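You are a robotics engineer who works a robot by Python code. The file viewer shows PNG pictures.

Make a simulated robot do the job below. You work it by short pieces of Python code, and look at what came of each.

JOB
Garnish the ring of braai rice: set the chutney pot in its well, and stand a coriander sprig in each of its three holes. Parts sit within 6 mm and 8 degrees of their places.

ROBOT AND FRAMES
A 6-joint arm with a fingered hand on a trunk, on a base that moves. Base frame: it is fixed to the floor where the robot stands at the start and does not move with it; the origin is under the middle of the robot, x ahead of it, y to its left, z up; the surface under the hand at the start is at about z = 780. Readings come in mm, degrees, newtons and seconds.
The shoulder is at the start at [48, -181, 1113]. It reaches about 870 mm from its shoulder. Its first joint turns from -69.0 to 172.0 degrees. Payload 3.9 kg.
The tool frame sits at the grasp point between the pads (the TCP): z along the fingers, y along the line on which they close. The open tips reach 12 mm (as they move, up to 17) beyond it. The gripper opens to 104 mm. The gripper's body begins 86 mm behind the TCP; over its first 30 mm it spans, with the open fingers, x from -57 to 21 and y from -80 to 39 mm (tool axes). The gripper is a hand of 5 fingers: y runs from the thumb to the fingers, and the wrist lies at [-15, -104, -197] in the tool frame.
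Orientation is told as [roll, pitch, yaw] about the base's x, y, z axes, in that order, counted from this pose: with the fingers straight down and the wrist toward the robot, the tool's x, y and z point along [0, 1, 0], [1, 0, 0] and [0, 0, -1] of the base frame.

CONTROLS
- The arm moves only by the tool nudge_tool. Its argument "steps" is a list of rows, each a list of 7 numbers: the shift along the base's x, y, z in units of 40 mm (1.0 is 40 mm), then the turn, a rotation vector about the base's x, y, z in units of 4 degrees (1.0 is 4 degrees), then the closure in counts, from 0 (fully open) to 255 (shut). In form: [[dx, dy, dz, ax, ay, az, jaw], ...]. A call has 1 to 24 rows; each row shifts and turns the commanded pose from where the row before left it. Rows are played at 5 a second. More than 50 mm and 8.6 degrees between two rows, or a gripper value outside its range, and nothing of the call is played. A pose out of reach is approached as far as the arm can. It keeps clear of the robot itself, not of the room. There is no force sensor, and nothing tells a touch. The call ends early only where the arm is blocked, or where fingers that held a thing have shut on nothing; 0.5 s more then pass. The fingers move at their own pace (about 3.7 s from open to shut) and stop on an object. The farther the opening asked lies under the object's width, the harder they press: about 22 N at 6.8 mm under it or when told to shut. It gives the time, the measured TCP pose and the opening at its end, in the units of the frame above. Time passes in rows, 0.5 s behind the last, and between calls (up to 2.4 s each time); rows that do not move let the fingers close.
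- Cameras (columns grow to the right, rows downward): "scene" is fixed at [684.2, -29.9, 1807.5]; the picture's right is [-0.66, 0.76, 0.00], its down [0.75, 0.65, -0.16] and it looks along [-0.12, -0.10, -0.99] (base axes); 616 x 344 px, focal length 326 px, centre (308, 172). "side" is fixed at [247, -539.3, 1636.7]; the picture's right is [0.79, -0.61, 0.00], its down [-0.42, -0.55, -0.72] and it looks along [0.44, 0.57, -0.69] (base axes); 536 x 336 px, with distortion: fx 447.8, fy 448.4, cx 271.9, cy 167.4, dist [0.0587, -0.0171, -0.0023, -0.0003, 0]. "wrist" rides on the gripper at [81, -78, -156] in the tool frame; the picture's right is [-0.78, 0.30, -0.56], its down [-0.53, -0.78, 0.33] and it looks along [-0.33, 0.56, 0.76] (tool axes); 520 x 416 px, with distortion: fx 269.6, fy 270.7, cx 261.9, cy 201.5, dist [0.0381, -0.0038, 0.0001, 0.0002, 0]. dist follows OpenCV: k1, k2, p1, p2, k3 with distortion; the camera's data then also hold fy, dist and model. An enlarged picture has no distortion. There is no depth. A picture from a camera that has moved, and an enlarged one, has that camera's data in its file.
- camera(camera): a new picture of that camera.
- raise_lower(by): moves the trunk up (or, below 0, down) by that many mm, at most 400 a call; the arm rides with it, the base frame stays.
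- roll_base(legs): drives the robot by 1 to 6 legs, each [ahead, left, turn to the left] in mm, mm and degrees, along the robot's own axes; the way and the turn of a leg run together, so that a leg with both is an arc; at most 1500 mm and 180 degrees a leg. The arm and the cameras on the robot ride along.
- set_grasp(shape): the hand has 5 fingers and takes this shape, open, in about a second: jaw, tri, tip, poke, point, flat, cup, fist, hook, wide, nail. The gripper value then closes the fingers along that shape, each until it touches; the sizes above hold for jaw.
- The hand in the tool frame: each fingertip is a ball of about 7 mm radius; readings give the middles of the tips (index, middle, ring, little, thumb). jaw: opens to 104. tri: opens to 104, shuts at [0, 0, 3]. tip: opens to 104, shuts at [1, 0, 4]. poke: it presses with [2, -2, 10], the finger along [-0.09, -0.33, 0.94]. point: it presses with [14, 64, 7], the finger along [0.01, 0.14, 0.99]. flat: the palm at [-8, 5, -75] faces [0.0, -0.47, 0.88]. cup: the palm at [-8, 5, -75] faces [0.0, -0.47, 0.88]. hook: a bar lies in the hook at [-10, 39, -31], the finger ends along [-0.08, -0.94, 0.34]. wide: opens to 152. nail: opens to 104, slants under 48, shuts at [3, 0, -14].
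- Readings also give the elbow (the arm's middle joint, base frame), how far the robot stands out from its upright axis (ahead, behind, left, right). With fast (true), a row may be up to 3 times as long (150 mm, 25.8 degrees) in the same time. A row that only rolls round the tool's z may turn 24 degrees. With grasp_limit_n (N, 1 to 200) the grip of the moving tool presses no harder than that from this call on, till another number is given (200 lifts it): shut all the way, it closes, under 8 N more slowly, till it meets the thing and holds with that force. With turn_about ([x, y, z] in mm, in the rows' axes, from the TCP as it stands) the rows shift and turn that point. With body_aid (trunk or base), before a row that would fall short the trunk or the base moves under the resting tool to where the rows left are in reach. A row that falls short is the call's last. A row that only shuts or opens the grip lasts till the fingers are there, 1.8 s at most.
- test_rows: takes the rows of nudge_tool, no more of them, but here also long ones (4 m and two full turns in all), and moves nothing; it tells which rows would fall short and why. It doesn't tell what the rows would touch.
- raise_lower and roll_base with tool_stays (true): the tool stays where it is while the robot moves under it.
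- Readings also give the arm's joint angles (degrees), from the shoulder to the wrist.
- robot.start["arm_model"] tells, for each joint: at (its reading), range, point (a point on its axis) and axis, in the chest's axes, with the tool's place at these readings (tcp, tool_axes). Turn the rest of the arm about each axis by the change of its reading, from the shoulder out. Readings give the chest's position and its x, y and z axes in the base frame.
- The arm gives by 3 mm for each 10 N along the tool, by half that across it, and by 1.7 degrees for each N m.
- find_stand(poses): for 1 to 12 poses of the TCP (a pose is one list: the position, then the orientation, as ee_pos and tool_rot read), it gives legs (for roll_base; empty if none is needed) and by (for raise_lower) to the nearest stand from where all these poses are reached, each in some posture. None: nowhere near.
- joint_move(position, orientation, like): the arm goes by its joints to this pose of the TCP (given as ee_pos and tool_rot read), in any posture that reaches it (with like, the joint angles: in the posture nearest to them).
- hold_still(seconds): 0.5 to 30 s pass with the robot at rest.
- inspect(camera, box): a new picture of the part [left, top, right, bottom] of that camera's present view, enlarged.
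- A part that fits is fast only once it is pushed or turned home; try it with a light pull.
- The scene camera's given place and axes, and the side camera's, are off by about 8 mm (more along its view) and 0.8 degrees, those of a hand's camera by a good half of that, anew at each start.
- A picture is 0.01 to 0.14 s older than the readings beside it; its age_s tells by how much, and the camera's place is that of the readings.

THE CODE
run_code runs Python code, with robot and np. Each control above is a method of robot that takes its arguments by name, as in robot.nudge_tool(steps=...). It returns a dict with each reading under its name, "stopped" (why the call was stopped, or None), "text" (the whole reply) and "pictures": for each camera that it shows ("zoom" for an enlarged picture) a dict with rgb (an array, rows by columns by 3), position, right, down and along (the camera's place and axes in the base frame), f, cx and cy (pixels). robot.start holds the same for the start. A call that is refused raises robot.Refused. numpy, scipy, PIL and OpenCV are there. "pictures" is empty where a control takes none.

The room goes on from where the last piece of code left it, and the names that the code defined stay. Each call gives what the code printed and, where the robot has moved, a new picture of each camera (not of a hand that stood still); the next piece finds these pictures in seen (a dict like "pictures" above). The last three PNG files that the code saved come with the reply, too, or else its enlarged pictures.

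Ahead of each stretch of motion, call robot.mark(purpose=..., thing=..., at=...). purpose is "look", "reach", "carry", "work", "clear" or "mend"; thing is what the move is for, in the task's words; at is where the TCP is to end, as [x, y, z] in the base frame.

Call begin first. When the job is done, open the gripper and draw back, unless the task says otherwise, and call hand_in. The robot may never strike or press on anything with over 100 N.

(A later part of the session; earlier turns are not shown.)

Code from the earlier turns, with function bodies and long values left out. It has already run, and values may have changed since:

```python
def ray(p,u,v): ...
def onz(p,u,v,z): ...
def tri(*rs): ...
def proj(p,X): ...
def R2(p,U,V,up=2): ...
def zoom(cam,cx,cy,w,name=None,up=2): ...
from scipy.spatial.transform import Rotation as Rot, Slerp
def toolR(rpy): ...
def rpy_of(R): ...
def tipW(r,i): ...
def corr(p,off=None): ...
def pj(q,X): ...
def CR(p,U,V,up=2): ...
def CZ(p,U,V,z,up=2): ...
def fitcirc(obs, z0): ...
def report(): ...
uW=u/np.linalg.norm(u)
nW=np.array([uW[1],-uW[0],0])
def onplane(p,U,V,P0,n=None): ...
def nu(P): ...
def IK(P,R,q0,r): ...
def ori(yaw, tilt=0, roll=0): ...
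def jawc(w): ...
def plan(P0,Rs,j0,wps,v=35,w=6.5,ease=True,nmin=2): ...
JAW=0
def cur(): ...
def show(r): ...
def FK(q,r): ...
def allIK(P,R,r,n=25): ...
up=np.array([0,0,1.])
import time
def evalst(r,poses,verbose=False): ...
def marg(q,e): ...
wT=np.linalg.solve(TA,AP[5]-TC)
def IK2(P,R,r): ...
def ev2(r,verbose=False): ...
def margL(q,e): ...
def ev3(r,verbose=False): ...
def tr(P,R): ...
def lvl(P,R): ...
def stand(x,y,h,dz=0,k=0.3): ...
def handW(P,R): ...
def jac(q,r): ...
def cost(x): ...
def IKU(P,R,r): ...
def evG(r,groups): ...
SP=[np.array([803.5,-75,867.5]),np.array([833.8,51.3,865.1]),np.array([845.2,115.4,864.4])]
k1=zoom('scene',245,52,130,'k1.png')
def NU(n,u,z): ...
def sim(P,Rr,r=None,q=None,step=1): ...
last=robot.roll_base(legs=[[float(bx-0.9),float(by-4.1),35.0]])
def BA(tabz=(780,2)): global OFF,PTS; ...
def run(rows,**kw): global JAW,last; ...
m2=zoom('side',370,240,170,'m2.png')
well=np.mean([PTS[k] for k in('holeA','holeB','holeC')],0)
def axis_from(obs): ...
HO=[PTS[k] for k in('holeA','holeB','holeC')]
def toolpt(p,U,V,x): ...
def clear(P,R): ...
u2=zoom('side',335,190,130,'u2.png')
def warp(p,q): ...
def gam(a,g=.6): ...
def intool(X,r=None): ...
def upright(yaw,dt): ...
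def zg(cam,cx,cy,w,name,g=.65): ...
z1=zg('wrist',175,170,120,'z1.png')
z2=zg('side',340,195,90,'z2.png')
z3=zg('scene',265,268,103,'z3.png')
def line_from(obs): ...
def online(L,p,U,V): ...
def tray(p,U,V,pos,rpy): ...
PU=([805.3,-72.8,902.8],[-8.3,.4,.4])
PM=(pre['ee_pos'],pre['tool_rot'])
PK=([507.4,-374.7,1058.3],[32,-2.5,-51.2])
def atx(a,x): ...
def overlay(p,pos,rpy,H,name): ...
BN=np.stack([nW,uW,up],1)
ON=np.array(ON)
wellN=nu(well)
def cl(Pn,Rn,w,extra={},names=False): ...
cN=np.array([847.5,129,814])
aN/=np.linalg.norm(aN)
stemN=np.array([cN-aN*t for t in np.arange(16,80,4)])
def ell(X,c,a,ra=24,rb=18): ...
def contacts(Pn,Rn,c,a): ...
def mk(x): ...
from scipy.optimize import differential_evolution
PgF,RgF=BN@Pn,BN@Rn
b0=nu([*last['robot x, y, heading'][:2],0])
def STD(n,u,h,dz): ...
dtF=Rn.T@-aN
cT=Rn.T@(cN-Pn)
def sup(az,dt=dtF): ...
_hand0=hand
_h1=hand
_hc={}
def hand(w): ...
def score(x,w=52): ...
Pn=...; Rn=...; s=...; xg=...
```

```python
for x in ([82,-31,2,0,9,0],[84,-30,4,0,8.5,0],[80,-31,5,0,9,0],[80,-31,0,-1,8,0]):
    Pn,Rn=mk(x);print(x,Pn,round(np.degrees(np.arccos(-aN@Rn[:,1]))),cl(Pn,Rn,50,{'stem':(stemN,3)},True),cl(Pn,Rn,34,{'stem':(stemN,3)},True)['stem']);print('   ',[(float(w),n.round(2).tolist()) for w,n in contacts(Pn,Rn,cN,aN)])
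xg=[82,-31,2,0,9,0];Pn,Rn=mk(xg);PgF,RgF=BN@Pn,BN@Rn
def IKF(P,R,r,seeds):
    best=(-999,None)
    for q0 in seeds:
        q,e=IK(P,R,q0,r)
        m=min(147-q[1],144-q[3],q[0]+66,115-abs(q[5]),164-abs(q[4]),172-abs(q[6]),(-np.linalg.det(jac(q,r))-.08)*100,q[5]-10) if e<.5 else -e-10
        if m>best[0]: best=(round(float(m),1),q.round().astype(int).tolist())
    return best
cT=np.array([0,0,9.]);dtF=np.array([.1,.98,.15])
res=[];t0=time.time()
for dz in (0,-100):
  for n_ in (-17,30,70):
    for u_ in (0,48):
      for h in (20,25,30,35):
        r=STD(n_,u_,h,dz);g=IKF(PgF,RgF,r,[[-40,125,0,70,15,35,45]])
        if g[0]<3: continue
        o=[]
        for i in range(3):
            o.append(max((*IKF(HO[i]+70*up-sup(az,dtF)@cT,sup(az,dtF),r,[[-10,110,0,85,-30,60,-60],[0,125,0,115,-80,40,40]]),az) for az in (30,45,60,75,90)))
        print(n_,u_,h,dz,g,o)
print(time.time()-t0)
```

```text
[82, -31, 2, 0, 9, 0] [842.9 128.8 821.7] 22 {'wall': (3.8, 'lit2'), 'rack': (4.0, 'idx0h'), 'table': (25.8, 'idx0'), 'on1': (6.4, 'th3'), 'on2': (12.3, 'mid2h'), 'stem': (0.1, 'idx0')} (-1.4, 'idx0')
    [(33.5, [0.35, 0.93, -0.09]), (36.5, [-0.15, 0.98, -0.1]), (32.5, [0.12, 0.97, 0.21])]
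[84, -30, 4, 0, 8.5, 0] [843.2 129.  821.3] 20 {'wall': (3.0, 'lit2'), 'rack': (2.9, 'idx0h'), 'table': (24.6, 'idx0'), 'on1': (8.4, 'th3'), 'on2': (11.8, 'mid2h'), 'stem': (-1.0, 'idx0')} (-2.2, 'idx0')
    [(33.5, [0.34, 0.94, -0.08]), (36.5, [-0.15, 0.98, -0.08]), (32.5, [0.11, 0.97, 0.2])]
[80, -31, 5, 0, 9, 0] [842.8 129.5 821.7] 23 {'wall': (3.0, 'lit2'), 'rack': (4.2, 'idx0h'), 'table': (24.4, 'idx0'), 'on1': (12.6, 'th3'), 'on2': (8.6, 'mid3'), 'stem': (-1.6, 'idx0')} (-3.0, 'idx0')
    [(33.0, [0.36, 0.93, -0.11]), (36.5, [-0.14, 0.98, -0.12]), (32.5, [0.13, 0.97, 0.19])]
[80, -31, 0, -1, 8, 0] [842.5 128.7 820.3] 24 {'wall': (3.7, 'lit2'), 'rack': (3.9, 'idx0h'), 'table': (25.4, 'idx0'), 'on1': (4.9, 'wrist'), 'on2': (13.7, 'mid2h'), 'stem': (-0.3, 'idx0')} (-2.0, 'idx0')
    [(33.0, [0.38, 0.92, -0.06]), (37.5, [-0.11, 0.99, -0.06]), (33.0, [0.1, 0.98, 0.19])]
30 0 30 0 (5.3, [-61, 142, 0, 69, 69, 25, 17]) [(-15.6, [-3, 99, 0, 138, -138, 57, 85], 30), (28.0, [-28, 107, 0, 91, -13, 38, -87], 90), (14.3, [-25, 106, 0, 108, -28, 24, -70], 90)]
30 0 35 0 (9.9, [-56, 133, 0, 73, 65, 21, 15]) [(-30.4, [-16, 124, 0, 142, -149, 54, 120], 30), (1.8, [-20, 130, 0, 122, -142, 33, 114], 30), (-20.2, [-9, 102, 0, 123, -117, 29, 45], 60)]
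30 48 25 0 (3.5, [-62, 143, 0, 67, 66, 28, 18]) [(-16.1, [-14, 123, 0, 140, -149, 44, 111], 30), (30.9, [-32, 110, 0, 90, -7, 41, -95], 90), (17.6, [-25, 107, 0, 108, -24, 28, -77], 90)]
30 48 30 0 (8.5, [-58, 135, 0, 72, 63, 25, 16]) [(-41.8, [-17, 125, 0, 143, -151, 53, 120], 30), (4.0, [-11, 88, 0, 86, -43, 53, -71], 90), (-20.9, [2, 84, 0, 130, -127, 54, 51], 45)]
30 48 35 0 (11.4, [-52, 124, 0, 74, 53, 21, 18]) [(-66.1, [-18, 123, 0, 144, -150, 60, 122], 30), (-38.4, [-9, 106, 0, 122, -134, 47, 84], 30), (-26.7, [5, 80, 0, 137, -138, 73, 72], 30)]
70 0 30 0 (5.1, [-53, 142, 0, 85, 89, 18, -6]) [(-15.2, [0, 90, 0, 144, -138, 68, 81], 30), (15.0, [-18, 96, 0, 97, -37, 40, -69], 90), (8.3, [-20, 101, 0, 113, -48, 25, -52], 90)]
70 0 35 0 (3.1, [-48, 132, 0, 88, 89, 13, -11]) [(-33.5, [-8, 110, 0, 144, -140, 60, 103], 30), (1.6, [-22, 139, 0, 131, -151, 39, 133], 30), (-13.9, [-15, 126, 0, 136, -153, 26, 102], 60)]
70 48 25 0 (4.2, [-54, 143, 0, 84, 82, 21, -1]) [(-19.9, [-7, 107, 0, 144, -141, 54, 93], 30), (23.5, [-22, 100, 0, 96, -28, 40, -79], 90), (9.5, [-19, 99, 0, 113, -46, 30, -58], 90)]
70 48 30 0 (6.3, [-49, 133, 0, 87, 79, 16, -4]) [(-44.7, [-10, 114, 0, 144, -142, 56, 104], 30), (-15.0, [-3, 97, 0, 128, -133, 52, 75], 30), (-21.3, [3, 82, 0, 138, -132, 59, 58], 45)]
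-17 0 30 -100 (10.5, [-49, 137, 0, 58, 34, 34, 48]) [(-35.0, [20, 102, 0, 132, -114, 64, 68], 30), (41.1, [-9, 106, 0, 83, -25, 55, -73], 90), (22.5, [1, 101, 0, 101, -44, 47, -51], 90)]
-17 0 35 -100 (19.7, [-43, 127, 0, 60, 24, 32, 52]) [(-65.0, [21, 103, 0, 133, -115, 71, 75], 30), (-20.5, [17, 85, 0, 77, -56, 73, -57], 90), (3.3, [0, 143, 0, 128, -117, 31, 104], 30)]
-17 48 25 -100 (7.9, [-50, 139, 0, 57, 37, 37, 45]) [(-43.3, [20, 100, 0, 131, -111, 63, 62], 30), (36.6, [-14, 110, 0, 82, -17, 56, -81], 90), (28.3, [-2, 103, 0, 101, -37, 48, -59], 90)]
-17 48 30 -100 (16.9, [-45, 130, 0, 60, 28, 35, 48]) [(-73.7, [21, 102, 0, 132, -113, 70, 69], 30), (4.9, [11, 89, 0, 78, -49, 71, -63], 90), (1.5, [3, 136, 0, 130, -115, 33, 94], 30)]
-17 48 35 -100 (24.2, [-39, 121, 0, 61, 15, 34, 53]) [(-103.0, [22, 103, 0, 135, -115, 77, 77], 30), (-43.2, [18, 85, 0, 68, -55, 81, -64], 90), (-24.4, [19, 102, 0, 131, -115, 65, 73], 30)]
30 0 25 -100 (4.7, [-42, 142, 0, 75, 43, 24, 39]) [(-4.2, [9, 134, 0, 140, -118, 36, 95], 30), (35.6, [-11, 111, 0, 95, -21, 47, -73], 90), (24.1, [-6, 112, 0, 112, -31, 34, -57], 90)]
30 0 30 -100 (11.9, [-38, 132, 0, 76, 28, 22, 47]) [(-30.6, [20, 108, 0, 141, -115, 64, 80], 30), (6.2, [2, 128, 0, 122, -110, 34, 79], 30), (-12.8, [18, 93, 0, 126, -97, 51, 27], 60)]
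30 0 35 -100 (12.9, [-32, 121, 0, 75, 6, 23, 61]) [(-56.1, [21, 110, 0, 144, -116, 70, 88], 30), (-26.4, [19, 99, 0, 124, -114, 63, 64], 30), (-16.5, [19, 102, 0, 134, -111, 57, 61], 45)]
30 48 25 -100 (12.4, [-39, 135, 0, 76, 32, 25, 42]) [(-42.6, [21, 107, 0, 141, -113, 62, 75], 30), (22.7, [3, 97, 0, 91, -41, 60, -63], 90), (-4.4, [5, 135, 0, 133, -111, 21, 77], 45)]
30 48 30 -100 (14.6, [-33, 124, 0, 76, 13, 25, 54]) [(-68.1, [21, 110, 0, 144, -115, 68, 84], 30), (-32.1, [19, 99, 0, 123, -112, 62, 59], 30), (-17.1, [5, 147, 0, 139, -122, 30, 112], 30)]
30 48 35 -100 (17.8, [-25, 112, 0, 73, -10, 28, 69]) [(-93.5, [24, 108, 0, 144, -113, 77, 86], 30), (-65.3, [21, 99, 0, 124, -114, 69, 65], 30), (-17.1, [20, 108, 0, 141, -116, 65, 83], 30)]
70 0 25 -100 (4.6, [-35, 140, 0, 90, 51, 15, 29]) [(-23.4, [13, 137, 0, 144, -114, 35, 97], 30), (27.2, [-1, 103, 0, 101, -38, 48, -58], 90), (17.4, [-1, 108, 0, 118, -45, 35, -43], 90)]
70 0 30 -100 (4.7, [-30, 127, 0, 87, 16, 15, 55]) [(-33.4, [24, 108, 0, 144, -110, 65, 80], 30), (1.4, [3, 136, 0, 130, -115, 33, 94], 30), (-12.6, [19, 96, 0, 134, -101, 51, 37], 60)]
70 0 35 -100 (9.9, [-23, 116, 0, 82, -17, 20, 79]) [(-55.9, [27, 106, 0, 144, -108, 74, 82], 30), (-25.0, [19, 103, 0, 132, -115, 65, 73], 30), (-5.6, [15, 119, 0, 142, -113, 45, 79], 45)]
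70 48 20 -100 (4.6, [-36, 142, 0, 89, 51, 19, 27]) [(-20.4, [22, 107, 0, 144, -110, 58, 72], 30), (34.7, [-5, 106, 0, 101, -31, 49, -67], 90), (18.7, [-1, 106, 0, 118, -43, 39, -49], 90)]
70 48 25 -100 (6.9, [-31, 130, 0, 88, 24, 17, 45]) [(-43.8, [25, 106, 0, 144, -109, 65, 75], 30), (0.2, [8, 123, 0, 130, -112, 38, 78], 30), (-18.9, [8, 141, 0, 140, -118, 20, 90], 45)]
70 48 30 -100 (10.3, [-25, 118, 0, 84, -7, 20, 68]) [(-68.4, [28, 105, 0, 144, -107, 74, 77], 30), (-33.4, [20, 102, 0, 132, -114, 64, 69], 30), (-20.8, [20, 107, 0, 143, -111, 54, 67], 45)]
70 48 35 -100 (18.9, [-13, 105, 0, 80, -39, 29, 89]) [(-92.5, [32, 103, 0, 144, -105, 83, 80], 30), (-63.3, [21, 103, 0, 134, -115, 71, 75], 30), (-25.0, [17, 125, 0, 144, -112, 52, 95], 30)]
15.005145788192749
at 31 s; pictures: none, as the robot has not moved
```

```python
for n_,h in ((-17,24),(-17,27),(10,23),(10,26),(30,22),(30,25)):
    r=STD(n_,48,h,-100);print(n_,h,IKF(PgF,RgF,r,[[-40,125,0,70,15,35,45]]))
    for i,azs in ((0,(105,120,135)),(1,(80,100)),(2,(90,110))):
        print('    ',i,[(az,IKF(HO[i]+70*up-sup(az,dtF)@cT,sup(az,dtF),r,[[-10,110,0,85,-30,60,-60]])) for az in azs])
for az in (105,120,135):
    R=sup(az,dtF);P=HO[0]+55*up-R@cT;print(az,cl(nu(P),BN.T@R,44,names=True),cl(nu(P),BN.T@R,44)['sk1'],nu(P+R@wT))
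r=STD(10,48,25,-100);Pc,Rc=cur();qa,e=IK(Pc,Rc,last['joint angles'],r);print(qa,e)
r=STD(-17,48,35,-100);qa,e=IK(Pc,Rc,last['joint angles'],r);print(qa,e)
for Pb in (NU(760,140,950),NU(740,140,950),NU(720,200,960)):
    qb,e=IK(Pb,RgF,[-25,125,0,80,0,35,60],r);print(qb,e,[q.round().tolist() for q in allIK(Pb,RgF,r)])
    for t in np.linspace(0,1,7):
        P,R,pts=FK(qa+(qb-qa)*t,r);print('  ',nu(P),cl(nu(P),BN.T@R,15,names=True))
```

```text
-17 24 (6.1, [-51, 141, 0, 57, 38, 37, 45])
     0 [(105, (-10.7, [16, 84, 0, 84, -53, 84, -70])), (120, (34.2, [-15, 111, 0, 78, -20, 81, -104])), (135, (23.7, [-30, 123, 0, 68, -9, 91, -124]))]
     1 [(80, (37.5, [-8, 107, 0, 89, -28, 48, -65])), (100, (27.2, [-25, 120, 0, 75, -2, 65, -98]))]
     2 [(90, (33.2, [-5, 107, 0, 102, -31, 45, -63])), (110, (25.8, [-20, 121, 0, 90, -6, 60, -97]))]
-17 27 (11.4, [-48, 136, 0, 59, 34, 36, 46])
     0 [(105, (-32.2, [17, 84, 0, 80, -53, 88, -72])), (120, (29.8, [-5, 101, 0, 77, -31, 85, -97])), (135, (22.6, [-24, 116, 0, 68, -16, 92, -120]))]
     1 [(80, (12.9, [7, 93, 0, 87, -49, 58, -52])), (100, (34.3, [-19, 113, 0, 74, -11, 67, -93]))]
     2 [(90, (6.4, [10, 91, 0, 99, -54, 58, -48])), (110, (33.9, [-14, 113, 0, 89, -17, 62, -91]))]
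10 23 (6.6, [-45, 140, 0, 68, 39, 30, 41])
     0 [(105, (-20.7, [17, 84, 0, 89, -53, 84, -68])), (120, (35.9, [-9, 107, 0, 84, -26, 79, -99])), (135, (26.3, [-24, 121, 0, 75, -13, 88, -120]))]
     1 [(80, (30.6, [-3, 103, 0, 94, -36, 47, -58])), (100, (29.6, [-20, 117, 0, 82, -8, 62, -94]))]
     2 [(90, (26.9, [-3, 105, 0, 107, -37, 44, -57])), (110, (27.2, [-16, 120, 0, 96, -10, 57, -94]))]
10 26 (12.3, [-42, 135, 0, 70, 32, 29, 44])
     0 [(105, (-42.6, [17, 84, 0, 84, -53, 88, -69])), (120, (21.3, [4, 94, 0, 83, -40, 87, -89])), (135, (25.6, [-18, 114, 0, 75, -20, 89, -116]))]
     1 [(80, (-15.3, [16, 85, 0, 90, -61, 65, -43])), (100, (37.6, [-13, 109, 0, 81, -18, 64, -87]))]
     2 [(90, (-12.8, [16, 84, 0, 104, -63, 64, -40])), (110, (36.1, [-10, 111, 0, 95, -21, 60, -86]))]
30 22 (6.3, [-42, 141, 0, 76, 41, 26, 38])
     0 [(105, (-25.5, [17, 84, 0, 92, -54, 83, -65])), (120, (36.9, [-6, 105, 0, 89, -29, 78, -95])), (135, (27.4, [-21, 120, 0, 81, -16, 85, -118]))]
     1 [(80, (25.5, [-1, 101, 0, 98, -41, 47, -53])), (100, (30.8, [-17, 116, 0, 86, -11, 59, -91]))]
     2 [(90, (23.8, [-2, 105, 0, 110, -40, 42, -54])), (110, (27.5, [-15, 120, 0, 100, -12, 54, -92]))]
30 25 (12.4, [-39, 135, 0, 76, 32, 25, 42])
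     0 [(105, (-47.8, [18, 84, 0, 88, -54, 87, -66])), (120, (-8.0, [16, 84, 0, 86, -52, 93, -79])), (135, (27.6, [-15, 112, 0, 81, -23, 87, -112]))]
     1 [(80, (-19.3, [17, 85, 0, 94, -63, 64, -41])), (100, (39.4, [-10, 108, 0, 85, -22, 63, -84]))]
     2 [(90, (-13.6, [16, 84, 0, 108, -65, 63, -37])), (110, (36.7, [-9, 110, 0, 99, -23, 58, -83]))]
105 {'ring': (6.3, 'mid1h'), 'pot': (25.2, 'idx0')} 39.80084926545833 [ 630.9 -118.4 1023.4]
120 {'ring': (4.9, 'mid1h'), 'pot': (22.4, 'idx0')} 32.321154774593396 [ 676.5 -100.3 1023.4]
135 {'ring': (4.0, 'mid1h'), 'pot': (19.5, 'idx0'), 'sk1': (6.2, 'wrist')} 6.158157707833951 [ 715.9  -71.  1023.4]
[-12.3 147.    0.  106.6  87.6 -41.5  80.1] 31.0867007318186
[ -8.2 133.4   0.   99.2  87.3 -56.3  71. ] 3.1446844277655466e-13
[ -3.9 114.6   0.   74.5 -35.6  41.7  95. ] 8.839491383411309e-13 [[59.0, 57.0, 0.0, 94.0, 65.0, -94.0, -50.0], [-4.0, 115.0, 0.0, 75.0, -36.0, 42.0, 95.0], [63.0, 62.0, 0.0, 70.0, -112.0, 89.0, 108.0], [-1.0, 127.0, 0.0, 90.0, 140.0, -33.0, -65.0]]
   [751.   98.3 938.3] {}
   [812.3 142.3 997.5] {'wall': (16.9, 'mid2')}
   [ 832.4  183.4 1050.7] {'wall': (6.9, 'mid1')}
   [ 821.1  213.  1075.4] {'wall': (24.2, 'mid1')}
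   [ 795.7  221.5 1061.4] {}
   [ 772.8  199.1 1013.7] {}
   [760. 140. 950.] {}
[  1.6 111.8   0.   78.8 -44.7  42.8 102. ] 2.933298486586604e-13 [[6.0, 121.0, 0.0, 98.0, 124.0, -34.0, -52.0], [2.0, 112.0, 0.0, 79.0, -45.0, 43.0, 102.0], [59.0, 65.0, 0.0, 76.0, -108.0, 88.0, 113.0], [54.0, 62.0, 0.0, 100.0, 69.0, -91.0, -45.0]]
   [751.   98.3 938.3] {}
   [ 810.5  145.4 1002.7] {'wall': (19.3, 'mid2')}
   [ 824.3  189.4 1060.2] {'wall': (15.5, 'mid1')}
   [ 804.6  220.3 1085.8] {}
   [ 772.9  227.8 1068.9] {}
   [ 748.5  202.6 1016.8] {}
   [740. 140. 950.] {}
[ -5.9 122.9   0.   82.7 -33.8  34.2 103.4] 1.165803045930258e-12 [[64.0, 45.0, 0.0, 100.0, 54.0, -103.0, -45.0], [-4.0, 138.0, 0.0, 97.0, 146.0, -24.0, -59.0], [66.0, 54.0, 0.0, 79.0, -119.0, 94.0, 118.0], [-6.0, 123.0, 0.0, 83.0, -34.0, 34.0, 103.0]]
   [751.   98.3 938.3] {}
   [804.1 148.  994.3] {'wall': (24.7, 'mid2')}
   [ 816.8  199.4 1043.9] {'wall': (22.1, 'mid1')}
   [ 797.7  241.  1067.3] {'shL': (15.8, 'idx3')}
   [ 764.1  260.8 1055.6] {'shL': (9.7, 'mid3'), 'brk': (23.7, 'mid2')}
   [ 734.3  248.6 1014.2] {}
   [720. 200. 960.] {}
at 31 s; pictures: none, as the robot has not moved
```

```python
def IKN(P,R,r,seeds):
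    best=(-999,None)
    for q0 in seeds:
        q,e=IK(P,R,q0,r)
        m=min(147-q[1],144-q[3],q[0]+66,115-abs(q[5]),(164-abs(q[4]))/2,172-abs(q[6]),(np.linalg.det(jac(q,r))-.08)*100,-q[5]-10) if e<.5 else -e-10
        if m>best[0]: best=(round(float(m),1),q.round().astype(int).tolist())
    return best
for dz in (0,-60,-120,-170):
    res=[]
    for n_ in (20,60,100,130):
        for u_ in (48,):
            for h in (28,32,36,40,44):
                res.append((*IKN(PgF,RgF,STD(n_,u_,h,dz),[[6,121,0,98,124,-34,-52]]),n_,u_,h))
    res.sort(reverse=True);print(dz,res[:4])
for dz in (-60,-120):
  for nm,X in (('A',HO[0]+70*up),('B',HO[1]+70*up),('C',HO[2]+70*up),('s2',SP[1]+15*up),('s3',SP[2]+15*up)):
    res=[]
    for n_ in (-140,-80,-20,40):
        for h in (20,25,30,35,40,45,50,55):
            r=STD(n_,48,h,dz)
            b=max((*IKN(X-sup(az,dtF)@cT,sup(az,dtF),r,[[-7,130,0,125,50,-51,-49]]),az) for az in ((-45,-30,-15,0) if len(nm)==1 else (-15,0,15)))
            if b[0]>6: res.append((n_,h,b[0],b[2]))
    print(dz,nm,res)
```

```text
0 [(0.5, [-26, 102, 0, 105, 54, -11, -4], 130, 48, 36), (-9.7, [-34, 110, 0, 98, 56, 0, 1], 100, 48, 36), (-13.3, [-10, 87, 0, 100, 76, -27, -35], 100, 48, 40), (-18.1, [-12, 91, 0, 89, 96, -25, -52], 60, 48, 44)]
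-60 [(4.2, [-14, 106, 0, 111, 72, -18, -17], 130, 48, 32), (-3.7, [-22, 119, 0, 104, 97, -7, -33], 100, 48, 32), (-10.6, [-25, 123, 0, 86, 164, -16, -93], 60, 48, 36), (-10.7, [2, 88, 0, 106, 79, -38, -37], 100, 48, 36)]
-120 [(4.5, [-1, 109, 0, 108, 96, -26, -36], 100, 48, 32), (3.9, [-8, 118, 0, 114, 90, -16, -24], 130, 48, 28), (2.3, [3, 102, 0, 99, 102, -34, -48], 60, 48, 36), (0.8, [-17, 129, 0, 89, 162, -20, -88], 60, 48, 32)]
-170 [(11.5, [-3, 119, 0, 84, 141, -32, -74], 20, 48, 36), (7.1, [-2, 123, 0, 96, 135, -26, -65], 60, 48, 32), (5.9, [6, 116, 0, 116, 99, -26, -32], 130, 48, 28), (3.3, [15, 101, 0, 110, 94, -42, -37], 100, 48, 32)]
-60 A [(-140, 25, 17.1, 0), (-140, 30, 16.7, 0), (-140, 35, 18.1, -15), (-140, 40, 22.3, -30), (-140, 45, 27.8, -45), (-80, 25, 7.7, 0), (-80, 30, 8.7, -15), (-80, 35, 12.4, -30), (-80, 40, 13.1, -45), (-80, 45, 16.9, -45), (-20, 40, 8.0, -45)]
-60 B [(-140, 30, 10.9, 0), (-140, 35, 24.6, 0), (-140, 40, 26.4, 0), (-140, 45, 30.5, -15), (-140, 50, 35.1, -30), (-140, 55, 29.5, -45), (-80, 30, 14.4, 0), (-80, 35, 22.5, 0), (-80, 40, 24.6, -15), (-80, 45, 28.1, -30), (-80, 50, 28.5, -45), (-80, 55, 7.1, -45), (-20, 30, 13.4, 0), (-20, 35, 12.8, -15), (-20, 40, 12.9, -15), (-20, 45, 17.7, -30), (-20, 50, 22.4, -45), (40, 40, 6.4, -30), (40, 45, 8.8, -45), (40, 50, 13.4, -45)]
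-60 C [(-140, 35, 14.3, 0), (-140, 40, 18.9, 0), (-140, 45, 21.7, -15), (-140, 50, 27.4, -30), (-140, 55, 27.0, -45), (-80, 35, 10.3, 0), (-80, 40, 9.2, -15), (-80, 45, 10.6, -15), (-80, 50, 16.0, -30), (-80, 55, 20.5, -45), (-20, 55, 13.0, -45)]
-60 s2 [(-140, 50, 15.9, 0), (-140, 55, 22.1, 0), (-80, 40, 9.0, 15), (-80, 45, 15.2, 15), (-80, 50, 24.2, 15), (-80, 55, 36.9, 0), (-20, 40, 14.8, 15), (-20, 45, 27.7, 15), (-20, 50, 28.5, 0), (-20, 55, 27.6, -15), (40, 40, 17.2, 15), (40, 45, 29.2, 15), (40, 50, 30.2, 0), (40, 55, 31.2, -15)]
-60 s3 [(-140, 50, 6.2, 15), (-140, 55, 13.6, 0), (-80, 45, 8.9, 15), (-80, 50, 15.8, 15), (-80, 55, 23.6, 15), (-20, 45, 11.8, 15), (-20, 50, 24.1, 15), (-20, 55, 31.0, 15), (40, 45, 12.7, 15), (40, 50, 27.0, 15), (40, 55, 26.1, 0)]
-120 A [(-140, 25, 14.9, 0), (-140, 30, 16.4, -15), (-140, 35, 15.4, -30), (-140, 40, 19.1, -30), (-140, 45, 14.9, -45), (-80, 35, 9.2, -30), (-80, 40, 15.8, -45)]
-120 B [(-140, 30, 12.7, 0), (-140, 35, 28.3, 0), (-140, 40, 28.0, -15), (-140, 45, 27.4, -30), (-140, 50, 27.3, -45), (-140, 55, 14.8, -45), (-80, 30, 16.6, 0), (-80, 35, 18.5, 0), (-80, 40, 21.1, -15), (-80, 45, 26.6, -30), (-80, 50, 19.6, -45), (-20, 30, 9.0, 0), (-20, 35, 11.3, -15), (-20, 40, 13.6, -30), (-20, 45, 15.9, -45), (-20, 50, 8.2, -45), (40, 45, 11.3, -45)]
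-120 C [(-140, 35, 16.5, 0), (-140, 40, 15.0, 0), (-140, 45, 18.3, -15), (-140, 50, 22.5, -30), (-140, 55, 13.9, -45), (-80, 35, 6.1, 0), (-80, 40, 9.2, -15), (-80, 45, 10.4, -30), (-80, 50, 14.3, -45), (-20, 50, 6.3, -45), (-20, 55, 7.8, -45)]
-120 s2 [(-140, 45, 12.4, 15), (-140, 50, 19.9, 15), (-140, 55, 31.3, 0), (-80, 40, 12.9, 15), (-80, 45, 24.1, 15), (-80, 50, 27.2, 0), (-80, 55, 29.4, 0), (-20, 40, 17.6, 15), (-20, 45, 33.3, 15), (-20, 50, 34.4, 0), (-20, 55, 33.6, -15), (40, 35, 6.5, 15), (40, 40, 20.8, 15), (40, 45, 24.2, 15), (40, 50, 25.8, 0), (40, 55, 30.5, -15)]
-120 s3 [(-140, 50, 13.8, 15), (-140, 55, 20.1, 15), (-80, 45, 11.0, 15), (-80, 50, 22.8, 15), (-80, 55, 33.3, 15), (-20, 45, 14.4, 15), (-20, 50, 28.6, 15), (-20, 55, 29.1, 0), (40, 45, 15.7, 15), (40, 50, 28.0, 15), (40, 55, 30.5, 0)]
at 31 s; pictures: none, as the robot has not moved
```

```python
def armS(q,r):
    P,R,pts=FK(q,r);f=pts[4]-pts[3]
    # forearm axis
    q2=np.array(q,float);q2[4]+=180;e=(FK(q2,r)[2][5]+pts[5])/2
    S=[np.r_[pts[4]+(e-pts[4])*t,42] for t in np.linspace(0,1,6)]+[np.r_[e,50],np.r_[pts[5]+(pts[5]-e)*.3,50],np.r_[pts[3],70]]
    return np.array(S)
def clarm(q,r):
    S=armS(q,r);N=S[:,:3]@BN;rr=S[:,3]
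    def box(lo,hi): return round(float((np.linalg.norm(np.maximum(0,np.maximum(np.array(lo)-N,N-np.array(hi))),axis=1)-rr).min()))
    return dict(a_wall=box([869,-2e3,0],[1e3,2e3,2e3]),a_shL=box([658,268,1157],[900,900,1400]),a_sk1=box([760,-117,800],[769,-108,1016]),a_on=box([792,45,800],[808,202,912]))
ok=True
for k in (.2,.35,.5):
    q=np.array(last['joint angles'])
    for dz in (-60,-120,-180):
        r=stand(-4.9,50.4,35.1,dz,k);q,e=IK(*cur(),q,r)
    g=IKN(PgF,RgF,r,[[6,121,0,98,124,-34,-52]]);print(k,q,round(e,1),round(np.linalg.det(jac(q,r)),2),clarm(q,r),g,clarm(g[1],r));ok&=e<.5
robot.mark(purpose='mend',thing='fallen coriander sprig',at=[float(a) for a in PgF.round()])
if ok:
    last=robot.raise_lower(by=-180,tool_stays=True);print(last['text'])
    print(IKN(PgF,RgF,last,[[6,121,0,98,124,-34,-52]]))
```

```text
0.2 [ -0.5 140.2   0.   92.6 100.6 -59.7  59.4] 0.0 0.8 {'a_wall': 158, 'a_shL': 102, 'a_sk1': 223, 'a_on': 215} (-35.1, [-15, 130, 0, 72, 164, -32, -89]) {'a_wall': 77, 'a_shL': 184, 'a_sk1': 67, 'a_on': 52}
0.35 [  6.2 134.8   0.   98.8  94.7 -64.5  61.6] 0.0 0.74 {'a_wall': 158, 'a_shL': 105, 'a_sk1': 224, 'a_on': 216} (-15.8, [-13, 127, 0, 71, 164, -36, -91]) {'a_wall': 56, 'a_shL': 185, 'a_sk1': 65, 'a_on': 42}
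0.5 [ 13.4 128.4   0.  104.3  89.2 -71.   62.6] 0.0 0.65 {'a_wall': 158, 'a_shL': 106, 'a_sk1': 224, 'a_on': 216} (8.2, [-4, 120, 0, 78, 148, -37, -82]) {'a_wall': 46, 'a_shL': 188, 'a_sk1': 65, 'a_on': 42}
clock: 34.7
ee_pos: [752.6, -84.0, 940.2]
tool_rot: [-11.7, 0.7, -10.2]
opening: 0.0
shape: tri
fingertips: [[8.4, 3.2, 4.0], [-8.7, 2.8, 3.2], [-24.9, -5.2, -61.3], [-35.9, -6.6, -67.7], [-0.7, -5.7, 3.2]]
joint angles: [19.7, 137.7, 0.0, 97.4, 99.1, -66.2, 57.9]
elbow: [368.9, -188.7, 1140.7]
trunk travel left (down, up): [-43.0, 414.0]
robot x, y, heading: [-4.9, 50.4, 35.1]
stands out: [600.0, 316.0, 284.0, 588.0]
chest position: [69.8, 91.7, 914.6]
chest axes: [[0.7404, 0.5181, -0.4283], [-0.5719, 0.8203, 0.0036], [0.3532, 0.2422, 0.9036]]
(0.3, [0, 128, 0, 69, 163, -41, -90])
at 35 s; pictures: scene, wrist, side
```

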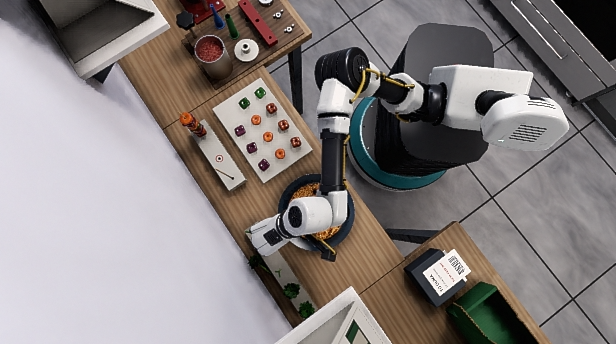

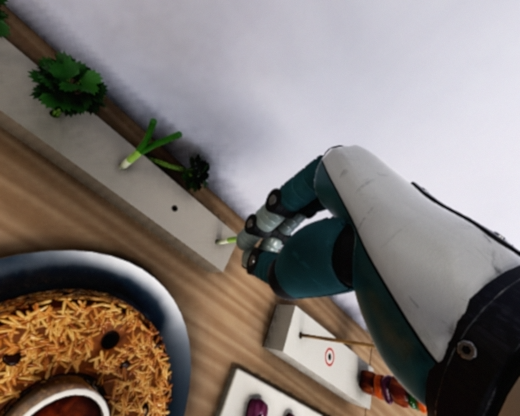

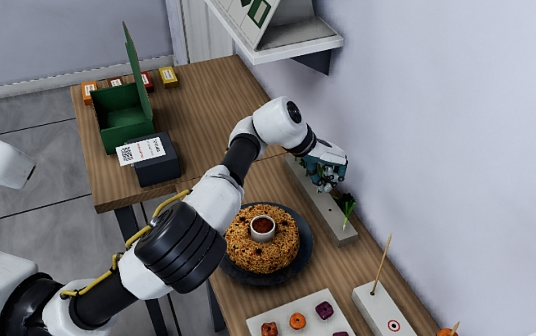

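```python
LOW=last
def STL(n,u,h,dz=0):
    x0,y0,h0=LOW['robot x, y, heading'];Rb=Rot.from_euler('z',-h0,degrees=True).as_matrix();Rz=Rot.from_euler('z',h,degrees=True).as_matrix()
    c=Rb@(np.array(LOW['chest position'])-[x0,y0,0])+[-.42*dz,0,1.13*dz];C=Rot.from_euler('y',-.095*dz,degrees=True).as_matrix()@Rb@np.array(LOW['chest axes']).T
    return {'chest position':Rz@c+n*nW+u*uW,'chest axes':(Rz@C).T}
for a in [(-17,48,35,-35),(-17,48,38),(10,48,35),(10,48,37),(30,48,35),(50,48,33),(50,48,35),(70,48,35)]:
    r=STL(*a);print(a,IKN(PgF,RgF,r,[[6,121,0,98,124,-34,-52]]),IKN(PgF+NU(-30,0,70),RgF,r,[[6,121,0,98,124,-34,-52]]),IKN(PgF+NU(-70,0,125),RgF,r,[[6,121,0,98,124,-34,-52]])[0])
for nm,X in (('A',HO[0]+70*up),('B',HO[1]+70*up),('C',HO[2]+70*up),('s2',SP[1]+15*up),('s3',SP[2]+15*up)):
    res=[]
    for n_ in (-140,-80,-20,30):
        for h in (30,35,40,45,50,55):
            r=STL(n_,48,h)
            b=max((*IKN(X-sup(az,dtF)@cT,sup(az,dtF),r,[[10,130,0,125,50,-51,-49]]),az) for az in ((-60,-45,-30,-15,0) if len(nm)==1 else (-15,0,15)))
            if b[0]>6: res.append((n_,h,b[0],b[2]))
    print(nm,res)
```

```text
(-17, 48, 35, -35) (3.1, [10, 128, 0, 70, 158, -45, -85]) (5.8, [20, 130, 0, 74, 152, -51, -77]) 7.5
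(-17, 48, 38) (8.7, [9, 120, 0, 73, 147, -42, -81]) (14.1, [22, 120, 0, 80, 136, -49, -69]) 17.0
(10, 48, 35) (10.6, [11, 121, 0, 83, 143, -37, -75]) (14.2, [23, 123, 0, 88, 136, -45, -65]) 15.6
(10, 48, 37) (13.5, [20, 112, 0, 86, 126, -43, -65]) (20.6, [31, 115, 0, 90, 123, -51, -58]) 20.8
(30, 48, 35) (12.4, [21, 113, 0, 92, 123, -40, -60]) (19.9, [31, 116, 0, 95, 123, -48, -55]) 19.8
(50, 48, 33) (11.3, [21, 115, 0, 98, 121, -37, -56]) (18.6, [30, 119, 0, 100, 124, -44, -52]) 18.2
(50, 48, 35) (1.7, [35, 99, 0, 100, 101, -53, -48]) (12.5, [40, 108, 0, 102, 110, -55, -46]) 20.0
(70, 48, 35) (-19.6, [43, 91, 0, 103, 93, -63, -43]) (-11.7, [55, 91, 0, 107, 94, -73, -38]) 12.8
A [(-140, 30, 13.3, -15), (-140, 35, 16.0, -30), (-140, 40, 18.6, -45), (-140, 45, 11.5, -60), (-80, 35, 7.0, -30), (-80, 40, 13.7, -45)]
B [(-140, 30, 13.0, 0), (-140, 35, 27.8, 0), (-140, 40, 30.9, -15), (-140, 45, 26.8, -30), (-140, 50, 18.6, -60), (-140, 55, 11.8, -60), (-80, 30, 16.1, 0), (-80, 35, 15.6, 0), (-80, 40, 18.5, -15), (-80, 45, 18.5, -45), (-80, 50, 13.3, -60), (-20, 35, 8.6, -15), (-20, 40, 13.5, -30), (-20, 45, 17.8, -45), (30, 45, 12.5, -45)]
C [(-140, 35, 13.7, 0), (-140, 40, 14.5, -15), (-140, 45, 15.8, -15), (-140, 50, 19.4, -45), (-140, 55, 8.1, -60), (-80, 40, 6.8, -15), (-80, 45, 9.9, -30), (-80, 50, 16.0, -45), (30, 55, 8.2, -60)]
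s2 [(-140, 40, 8.2, 15), (-140, 45, 19.9, 15), (-140, 50, 33.0, 15), (-140, 55, 36.4, 0), (-80, 40, 14.9, 15), (-80, 45, 29.3, 15), (-80, 50, 32.0, 0), (-80, 55, 32.0, -15), (-20, 40, 20.0, 15), (-20, 45, 28.3, 15), (-20, 50, 30.2, 0), (-20, 55, 27.3, -15), (30, 35, 6.6, 15), (30, 40, 22.9, 15), (30, 45, 23.3, 0), (30, 50, 23.2, -15), (30, 55, 15.1, -15)]
s3 [(-140, 45, 7.6, 15), (-140, 50, 18.8, 15), (-140, 55, 31.0, 15), (-80, 45, 13.2, 15), (-80, 50, 26.6, 15), (-80, 55, 28.6, 0), (-20, 45, 16.7, 15), (-20, 50, 33.6, 15), (-20, 55, 34.7, 0), (30, 45, 17.8, 15), (30, 50, 25.4, 15), (30, 55, 28.4, 0)]
at 35 s; pictures: none, as the robot has not moved
```

```python
def roll_to(n,u,h,**kw):
    global last
    x,y,h0=last['robot x, y, heading'];d=(n*nW+u*uW)[:2]-[x,y];c,s=np.cos(np.radians(h0)),np.sin(np.radians(h0))
    th=np.radians(h-h0)/2;c,s=np.cos(np.radians(h0)+th),np.sin(np.radians(h0)+th)
    last=robot.roll_base(legs=[[float(c*d[0]+s*d[1]),float(-s*d[0]+c*d[1]),float(h-h0)]],**kw);show(last);print('base',nu([*last['robot x, y, heading'][:2],0]))
roll_to(10,48,37,tool_stays=True)
def sim2(P,Rr,ws,r=None,q=None,extra={},thr=20):
    r=last if r is None else r;q=np.array(last['joint angles']) if q is None else q
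    if np.isscalar(ws): ws=[ws]*len(P)
    for p,R,w in zip(P,Rr,ws):
        q,e=IK(p,R,q,r);c={k:v for k,v in cl(nu(p),BN.T@R,int(w),extra,True).items() if v[0]<thr};c.update({k:v for k,v in clarm(q,r).items() if v<35})
        print(nu(p).round(),q.round().astype(int)[[0,1,3,4,5,6]],round(e,1),round(np.linalg.det(jac(q,r)),2),c)
    return q
J50=132
EX={'s2':(nu(SP[1]),25),'s3':(nu(SP[2]),25)}
rows,P_,R_=plan(*cur(),JAW,[(PgF+NU(-50,-6,122),ori(72,-29,2),J50),(PgF+NU(-16,-3,78),RgF,J50,24),(PgF+NU(-8,-1,45),RgF,J50,18)])
for r_ in rows: r_[6]=J50
q=sim2(P_,R_,50,extra=EX);r2,P2,R2_=plan(P_[-1],RgF,J50,[(PgF,RgF,J50)],v=12);sim2(P2,R2_,50,q=q,extra=EX)
print(len(rows),robot.test_rows(steps=rows+[list(np.sum(r2,0)[:6])+[J50]])['text'])
```

```text
{'stopped': None, 'clock': 36.3, 'ee_pos': [753.7, -82.9, 939.1], 'tool_rot': [-11.5, 0.7, -9.9], 'opening': 0.0, 'fingertips': [[8.4, 3.2, 4.0], [-8.7, 2.8, 3.2], [-24.9, -5.2, -61.3], [-35.9, -6.6, -67.7], [-0.7, -5.7, 3.2]], 'joint angles': [27.9, 131.4, 0.0, 104.5, 93.2, -73.9, 61.5], 'elbow': [389.1, -221.9, 1121.2], 'chest position': [93.9, 88.3, 914.2], 'robot x, y, heading': [26.9, 42.4, 36.9]}
base [15.9 47.6  0. ]
[752. 101. 939.] [ 27 131 104  93 -74  61] 0.0 0.69 {}
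[751. 102. 940.] [ 28 130 104  92 -73  59] 0.0 0.67 {}
[751. 104. 940.] [ 30 128 106  90 -72  54] 0.0 0.63 {}
[752. 106. 941.] [ 32 126 107  89 -70  48] 0.0 0.59 {}
[753. 108. 942.] [ 34 124 108  88 -69  43] 0.0 0.56 {}
[755. 110. 942.] [ 35 122 108  87 -68  36] 0.0 0.52 {}
[757. 112. 943.] [ 37 120 108  87 -67  30] 0.0 0.49 {}
[760. 113. 943.] [ 38 118 108  87 -66  23] 0.0 0.46 {}
[763. 115. 943.] [ 39 117 107  89 -64  15] 0.0 0.43 {}
[767. 116. 943.] [ 40 116 106  91 -63   7] 0.0 0.41 {}
[772. 117. 944.] [ 40 115 104  94 -61  -1] 0.0 0.39 {}
[776. 119. 944.] [ 40 116 102  98 -59 -10] 0.0 0.38 {}
[782. 120. 944.] [ 39 117 100 104 -57 -20] 0.0 0.38 {}
[787. 121. 944.] [ 37 118  96 111 -55 -31] 0.0 0.39 {}
[793. 123. 944.] [ 34 121  92 120 -53 -42] 0.0 0.4 {}
[807. 124. 931.] [ 30 121  88 126 -51 -52] 0.0 0.39 {'on2': (18.0, 'idx0')}
[823. 125. 908.] [ 26 121  84 132 -50 -62] 0.0 0.37 {'on2': (9.6, 'idx1h')}
[830. 127. 890.] [ 23 120  83 134 -48 -67] 0.0 0.34 {'wall': (16.3, 'lit2'), 'on1': (19.5, 'th1h'), 'on2': (3.1, 'idx2')}
[834. 128. 873.] [ 22 118  83 133 -47 -67] 0.0 0.31 {'wall': (12.3, 'lit2'), 'on1': (15.0, 'th2'), 'on2': (5.3, 'idx2')}
[835. 128. 867.] [ 23 117  84 131 -46 -66] 0.0 0.3 {'wall': (11.8, 'lit2'), 'on1': (12.1, 'th2'), 'on2': (6.1, 'idx2')}
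[835. 128. 867.] [ 23 117  84 131 -46 -66] 0.0 0.3 {'wall': (11.8, 'lit2'), 'on1': (12.1, 'th2'), 'on2': (6.1, 'idx2')}
[836. 128. 862.] [ 22 117  84 130 -46 -66] 0.0 0.29 {'wall': (11.0, 'lit2'), 'on1': (11.1, 'th2'), 'on2': (5.4, 'mid2h')}
[837. 128. 853.] [ 22 116  85 129 -45 -66] 0.0 0.27 {'wall': (9.4, 'lit2'), 'on1': (8.4, 'th2h'), 'on2': (5.4, 'mid2h')}
[839. 128. 844.] [ 22 115  85 128 -45 -65] 0.0 0.25 {'wall': (7.8, 'lit2'), 'rack': (18.4, 'idx0'), 'on1': (7.0, 'th2h'), 'on2': (7.4, 'mid2h')}
[841. 129. 835.] [ 21 114  85 127 -44 -65] 0.0 0.24 {'wall': (6.1, 'lit2'), 'rack': (10.5, 'idx0'), 'on1': (5.8, 'th3'), 'on2': (9.5, 'mid2h')}
[842. 129. 825.] [ 20 113  86 127 -43 -65] 0.0 0.22 {'wall': (4.5, 'lit2'), 'rack': (5.0, 'idx0'), 'on1': (5.8, 'th3'), 'on2': (11.7, 'mid2h')}
[843. 129. 822.] [ 20 113  86 127 -43 -65] 0.0 0.22 {'wall': (3.8, 'lit2'), 'rack': (4.0, 'idx0h'), 'on1': (6.4, 'th3'), 'on2': (12.3, 'mid2h')}
19 every row is in reach
fingertips at the last pose, as now bent (base frame): [[844.0, -75.0, 813.0], [858.0, -77.0, 823.0], [838.0, -82.0, 886.0], [844.0, -83.0, 897.0], [849.0, -85.0, 819.0]]
at 36 s; pictures: scene, wrist, side
```

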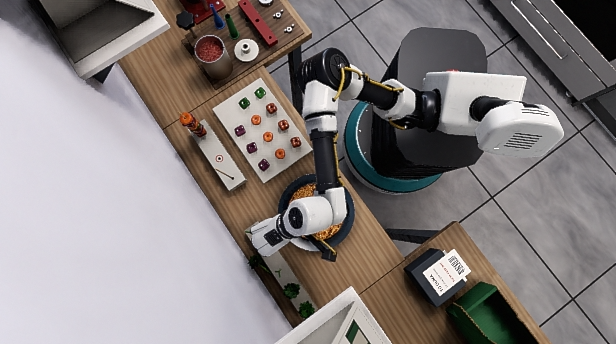

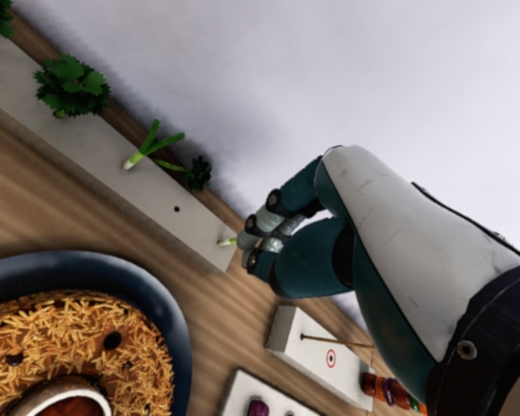

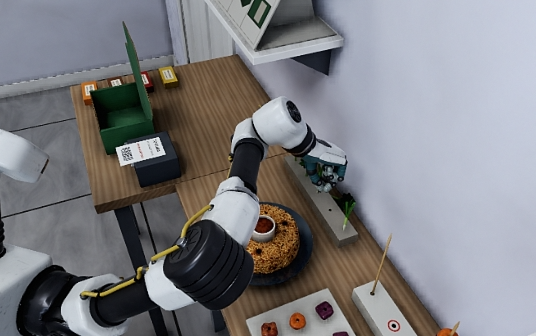

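```python
rows,P_,R_=plan(*cur(),JAW,[(PgF+NU(-48,-10,122),ori(72,-29,2),J50),(PgF+NU(-15,-9,80),RgF,J50,24),(PgF+NU(-8,-4,47),RgF,J50,18)],w=7.5)
for r_ in rows: r_[6]=J50
print([round(min(cl(nu(p),BN.T@R,50,EX).values())) for p,R in zip(P_,R_)])
run(rows);print(P_[-1],rpy_of(RgF))
A1=zg('wrist',225,275,170,'A1.png')
A2=zg('side',335,185,120,'A2.png')
A3=zg('scene',258,258,110,'A3.png')
```

```text
[36, 38, 43, 47, 52, 48, 45, 42, 39, 36, 34, 31, 29, 23, 16, 9, 9, 8]
{'stopped': None, 'clock': 40.9, 'ee_pos': [840.0, -81.2, 868.6], 'tool_rot': [-31.0, 1.5, 81.0], 'opening': 49.9, 'fingertips': [[8.3, 32.3, 4.1], [-8.9, 32.4, 4.2], [-24.2, -6.7, -55.7], [-35.7, -7.7, -62.3], [0.1, -33.1, 2.4]], 'joint angles': [25.5, 115.6, 0.0, 85.7, 127.6, -47.7, -63.7], 'elbow': [429.1, -255.3, 1041.6], 'chest position': [94.0, 87.9, 914.2], 'robot x, y, heading': [26.9, 42.3, 36.9]}
[840.4 -79.4 868.7] [-31.    1.7  81. ]
at 41 s; pictures: scene, wrist, side, A1.png, A2.png, A3.png
```

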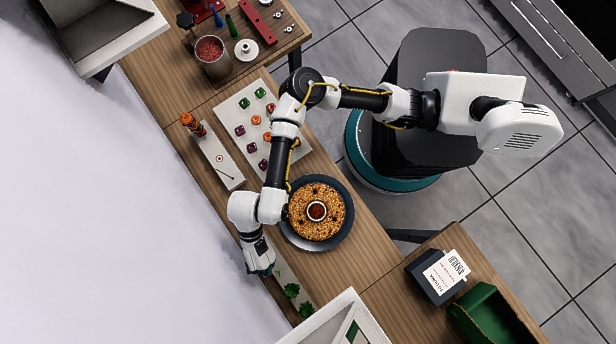

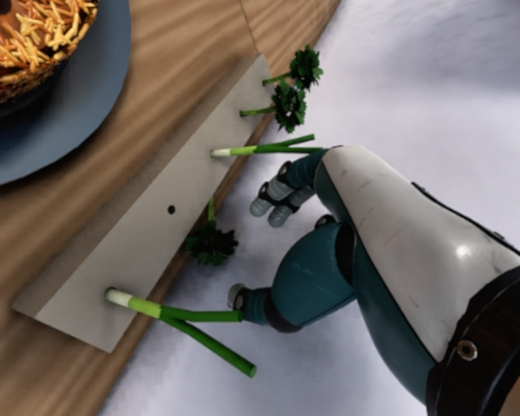

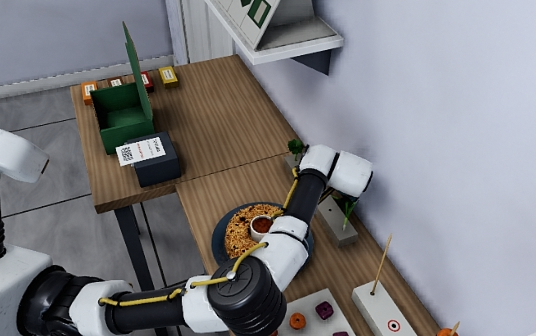

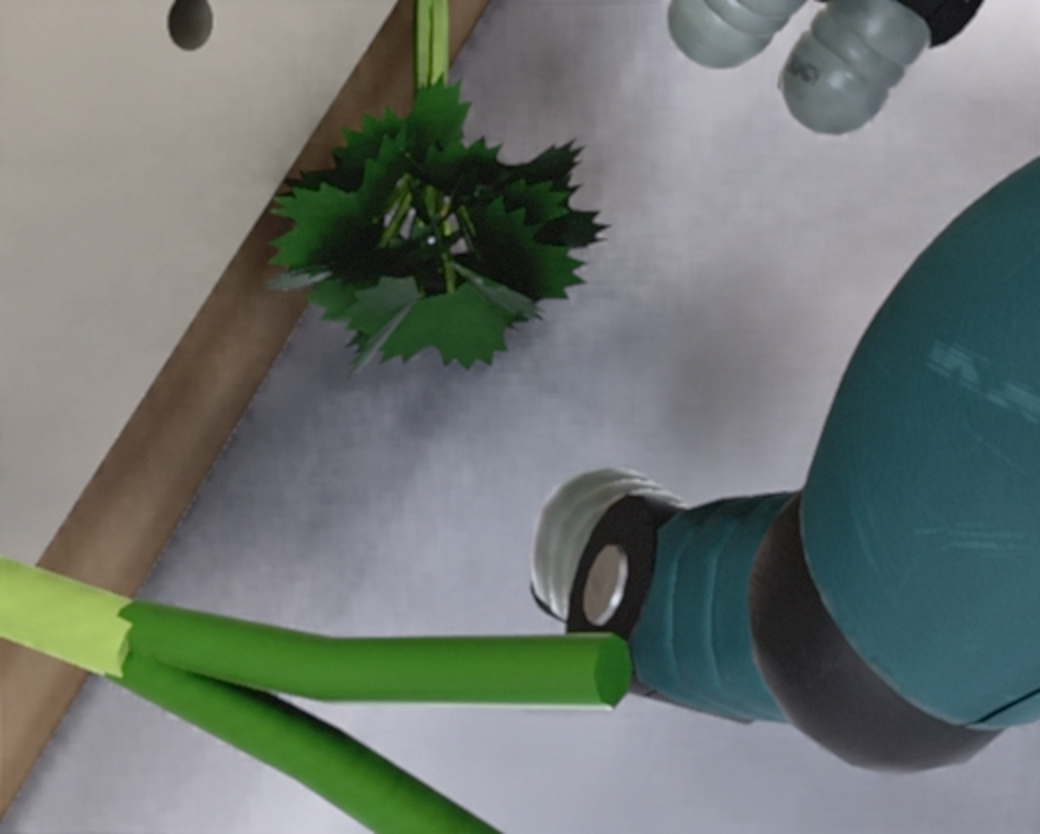

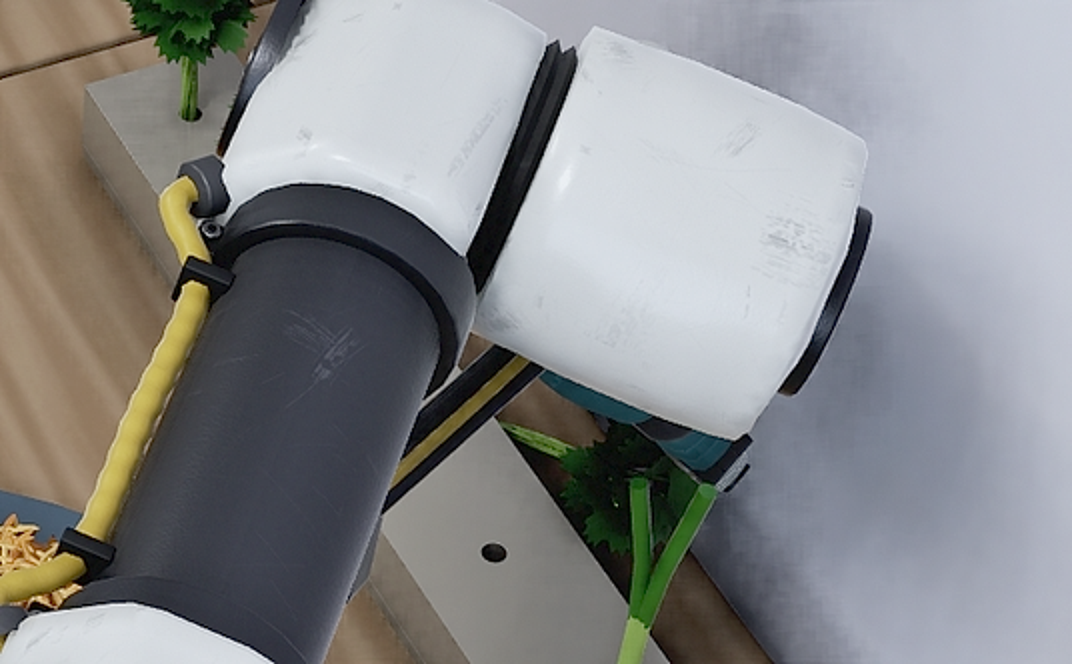

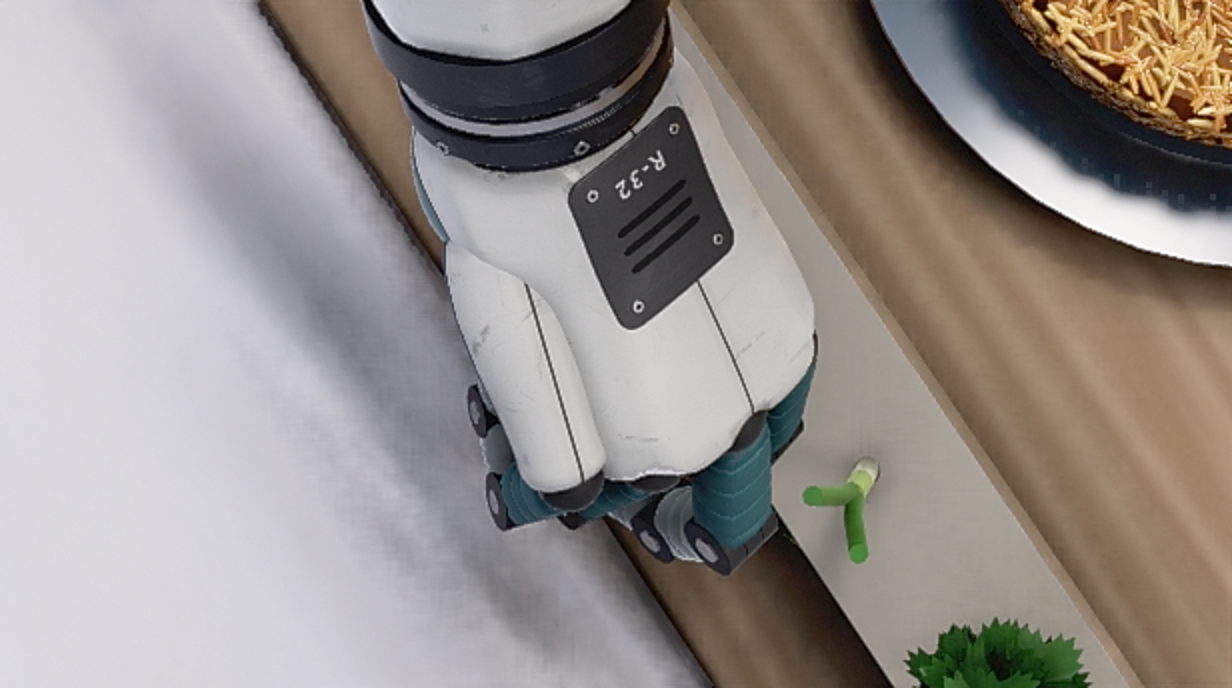

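```python
print(pj(corr(A1),np.array([PTS['r1'],PTS['on1tipB'],BN@cN,BN@(cN-aN*50)]))*2)
c2F=tri(CR(z1,715,445),CR(z2,615,410),CR(z3,497,262),CR(A1,437,228));print(nu(c2F[0]),c2F[1])
A4=zg('wrist',275,95,120,'A4.png')
A5=zg('wrist',205,230,90,'A5.png')
print(pj(corr(A4),np.array([PTS['r2'],PTS['r3'],PTS['rackc3']]))*2)
overlay(A3,last['ee_pos'],last['tool_rot'],hand(50)[0],'ov1.png')
```

```text
[[179.5  10.3]
 [594.1 649.2]
 [415.6 231. ]
 [423.6 -72.8]]
[845.5 128.9 818.2] [1.8, 0.9, 1.5, 0.7]
[[218.3 566.1]
 [411.8 305.9]
 [412.3  41.3]]
at 41 s; pictures: A4.png, A5.png, ov1.png
```

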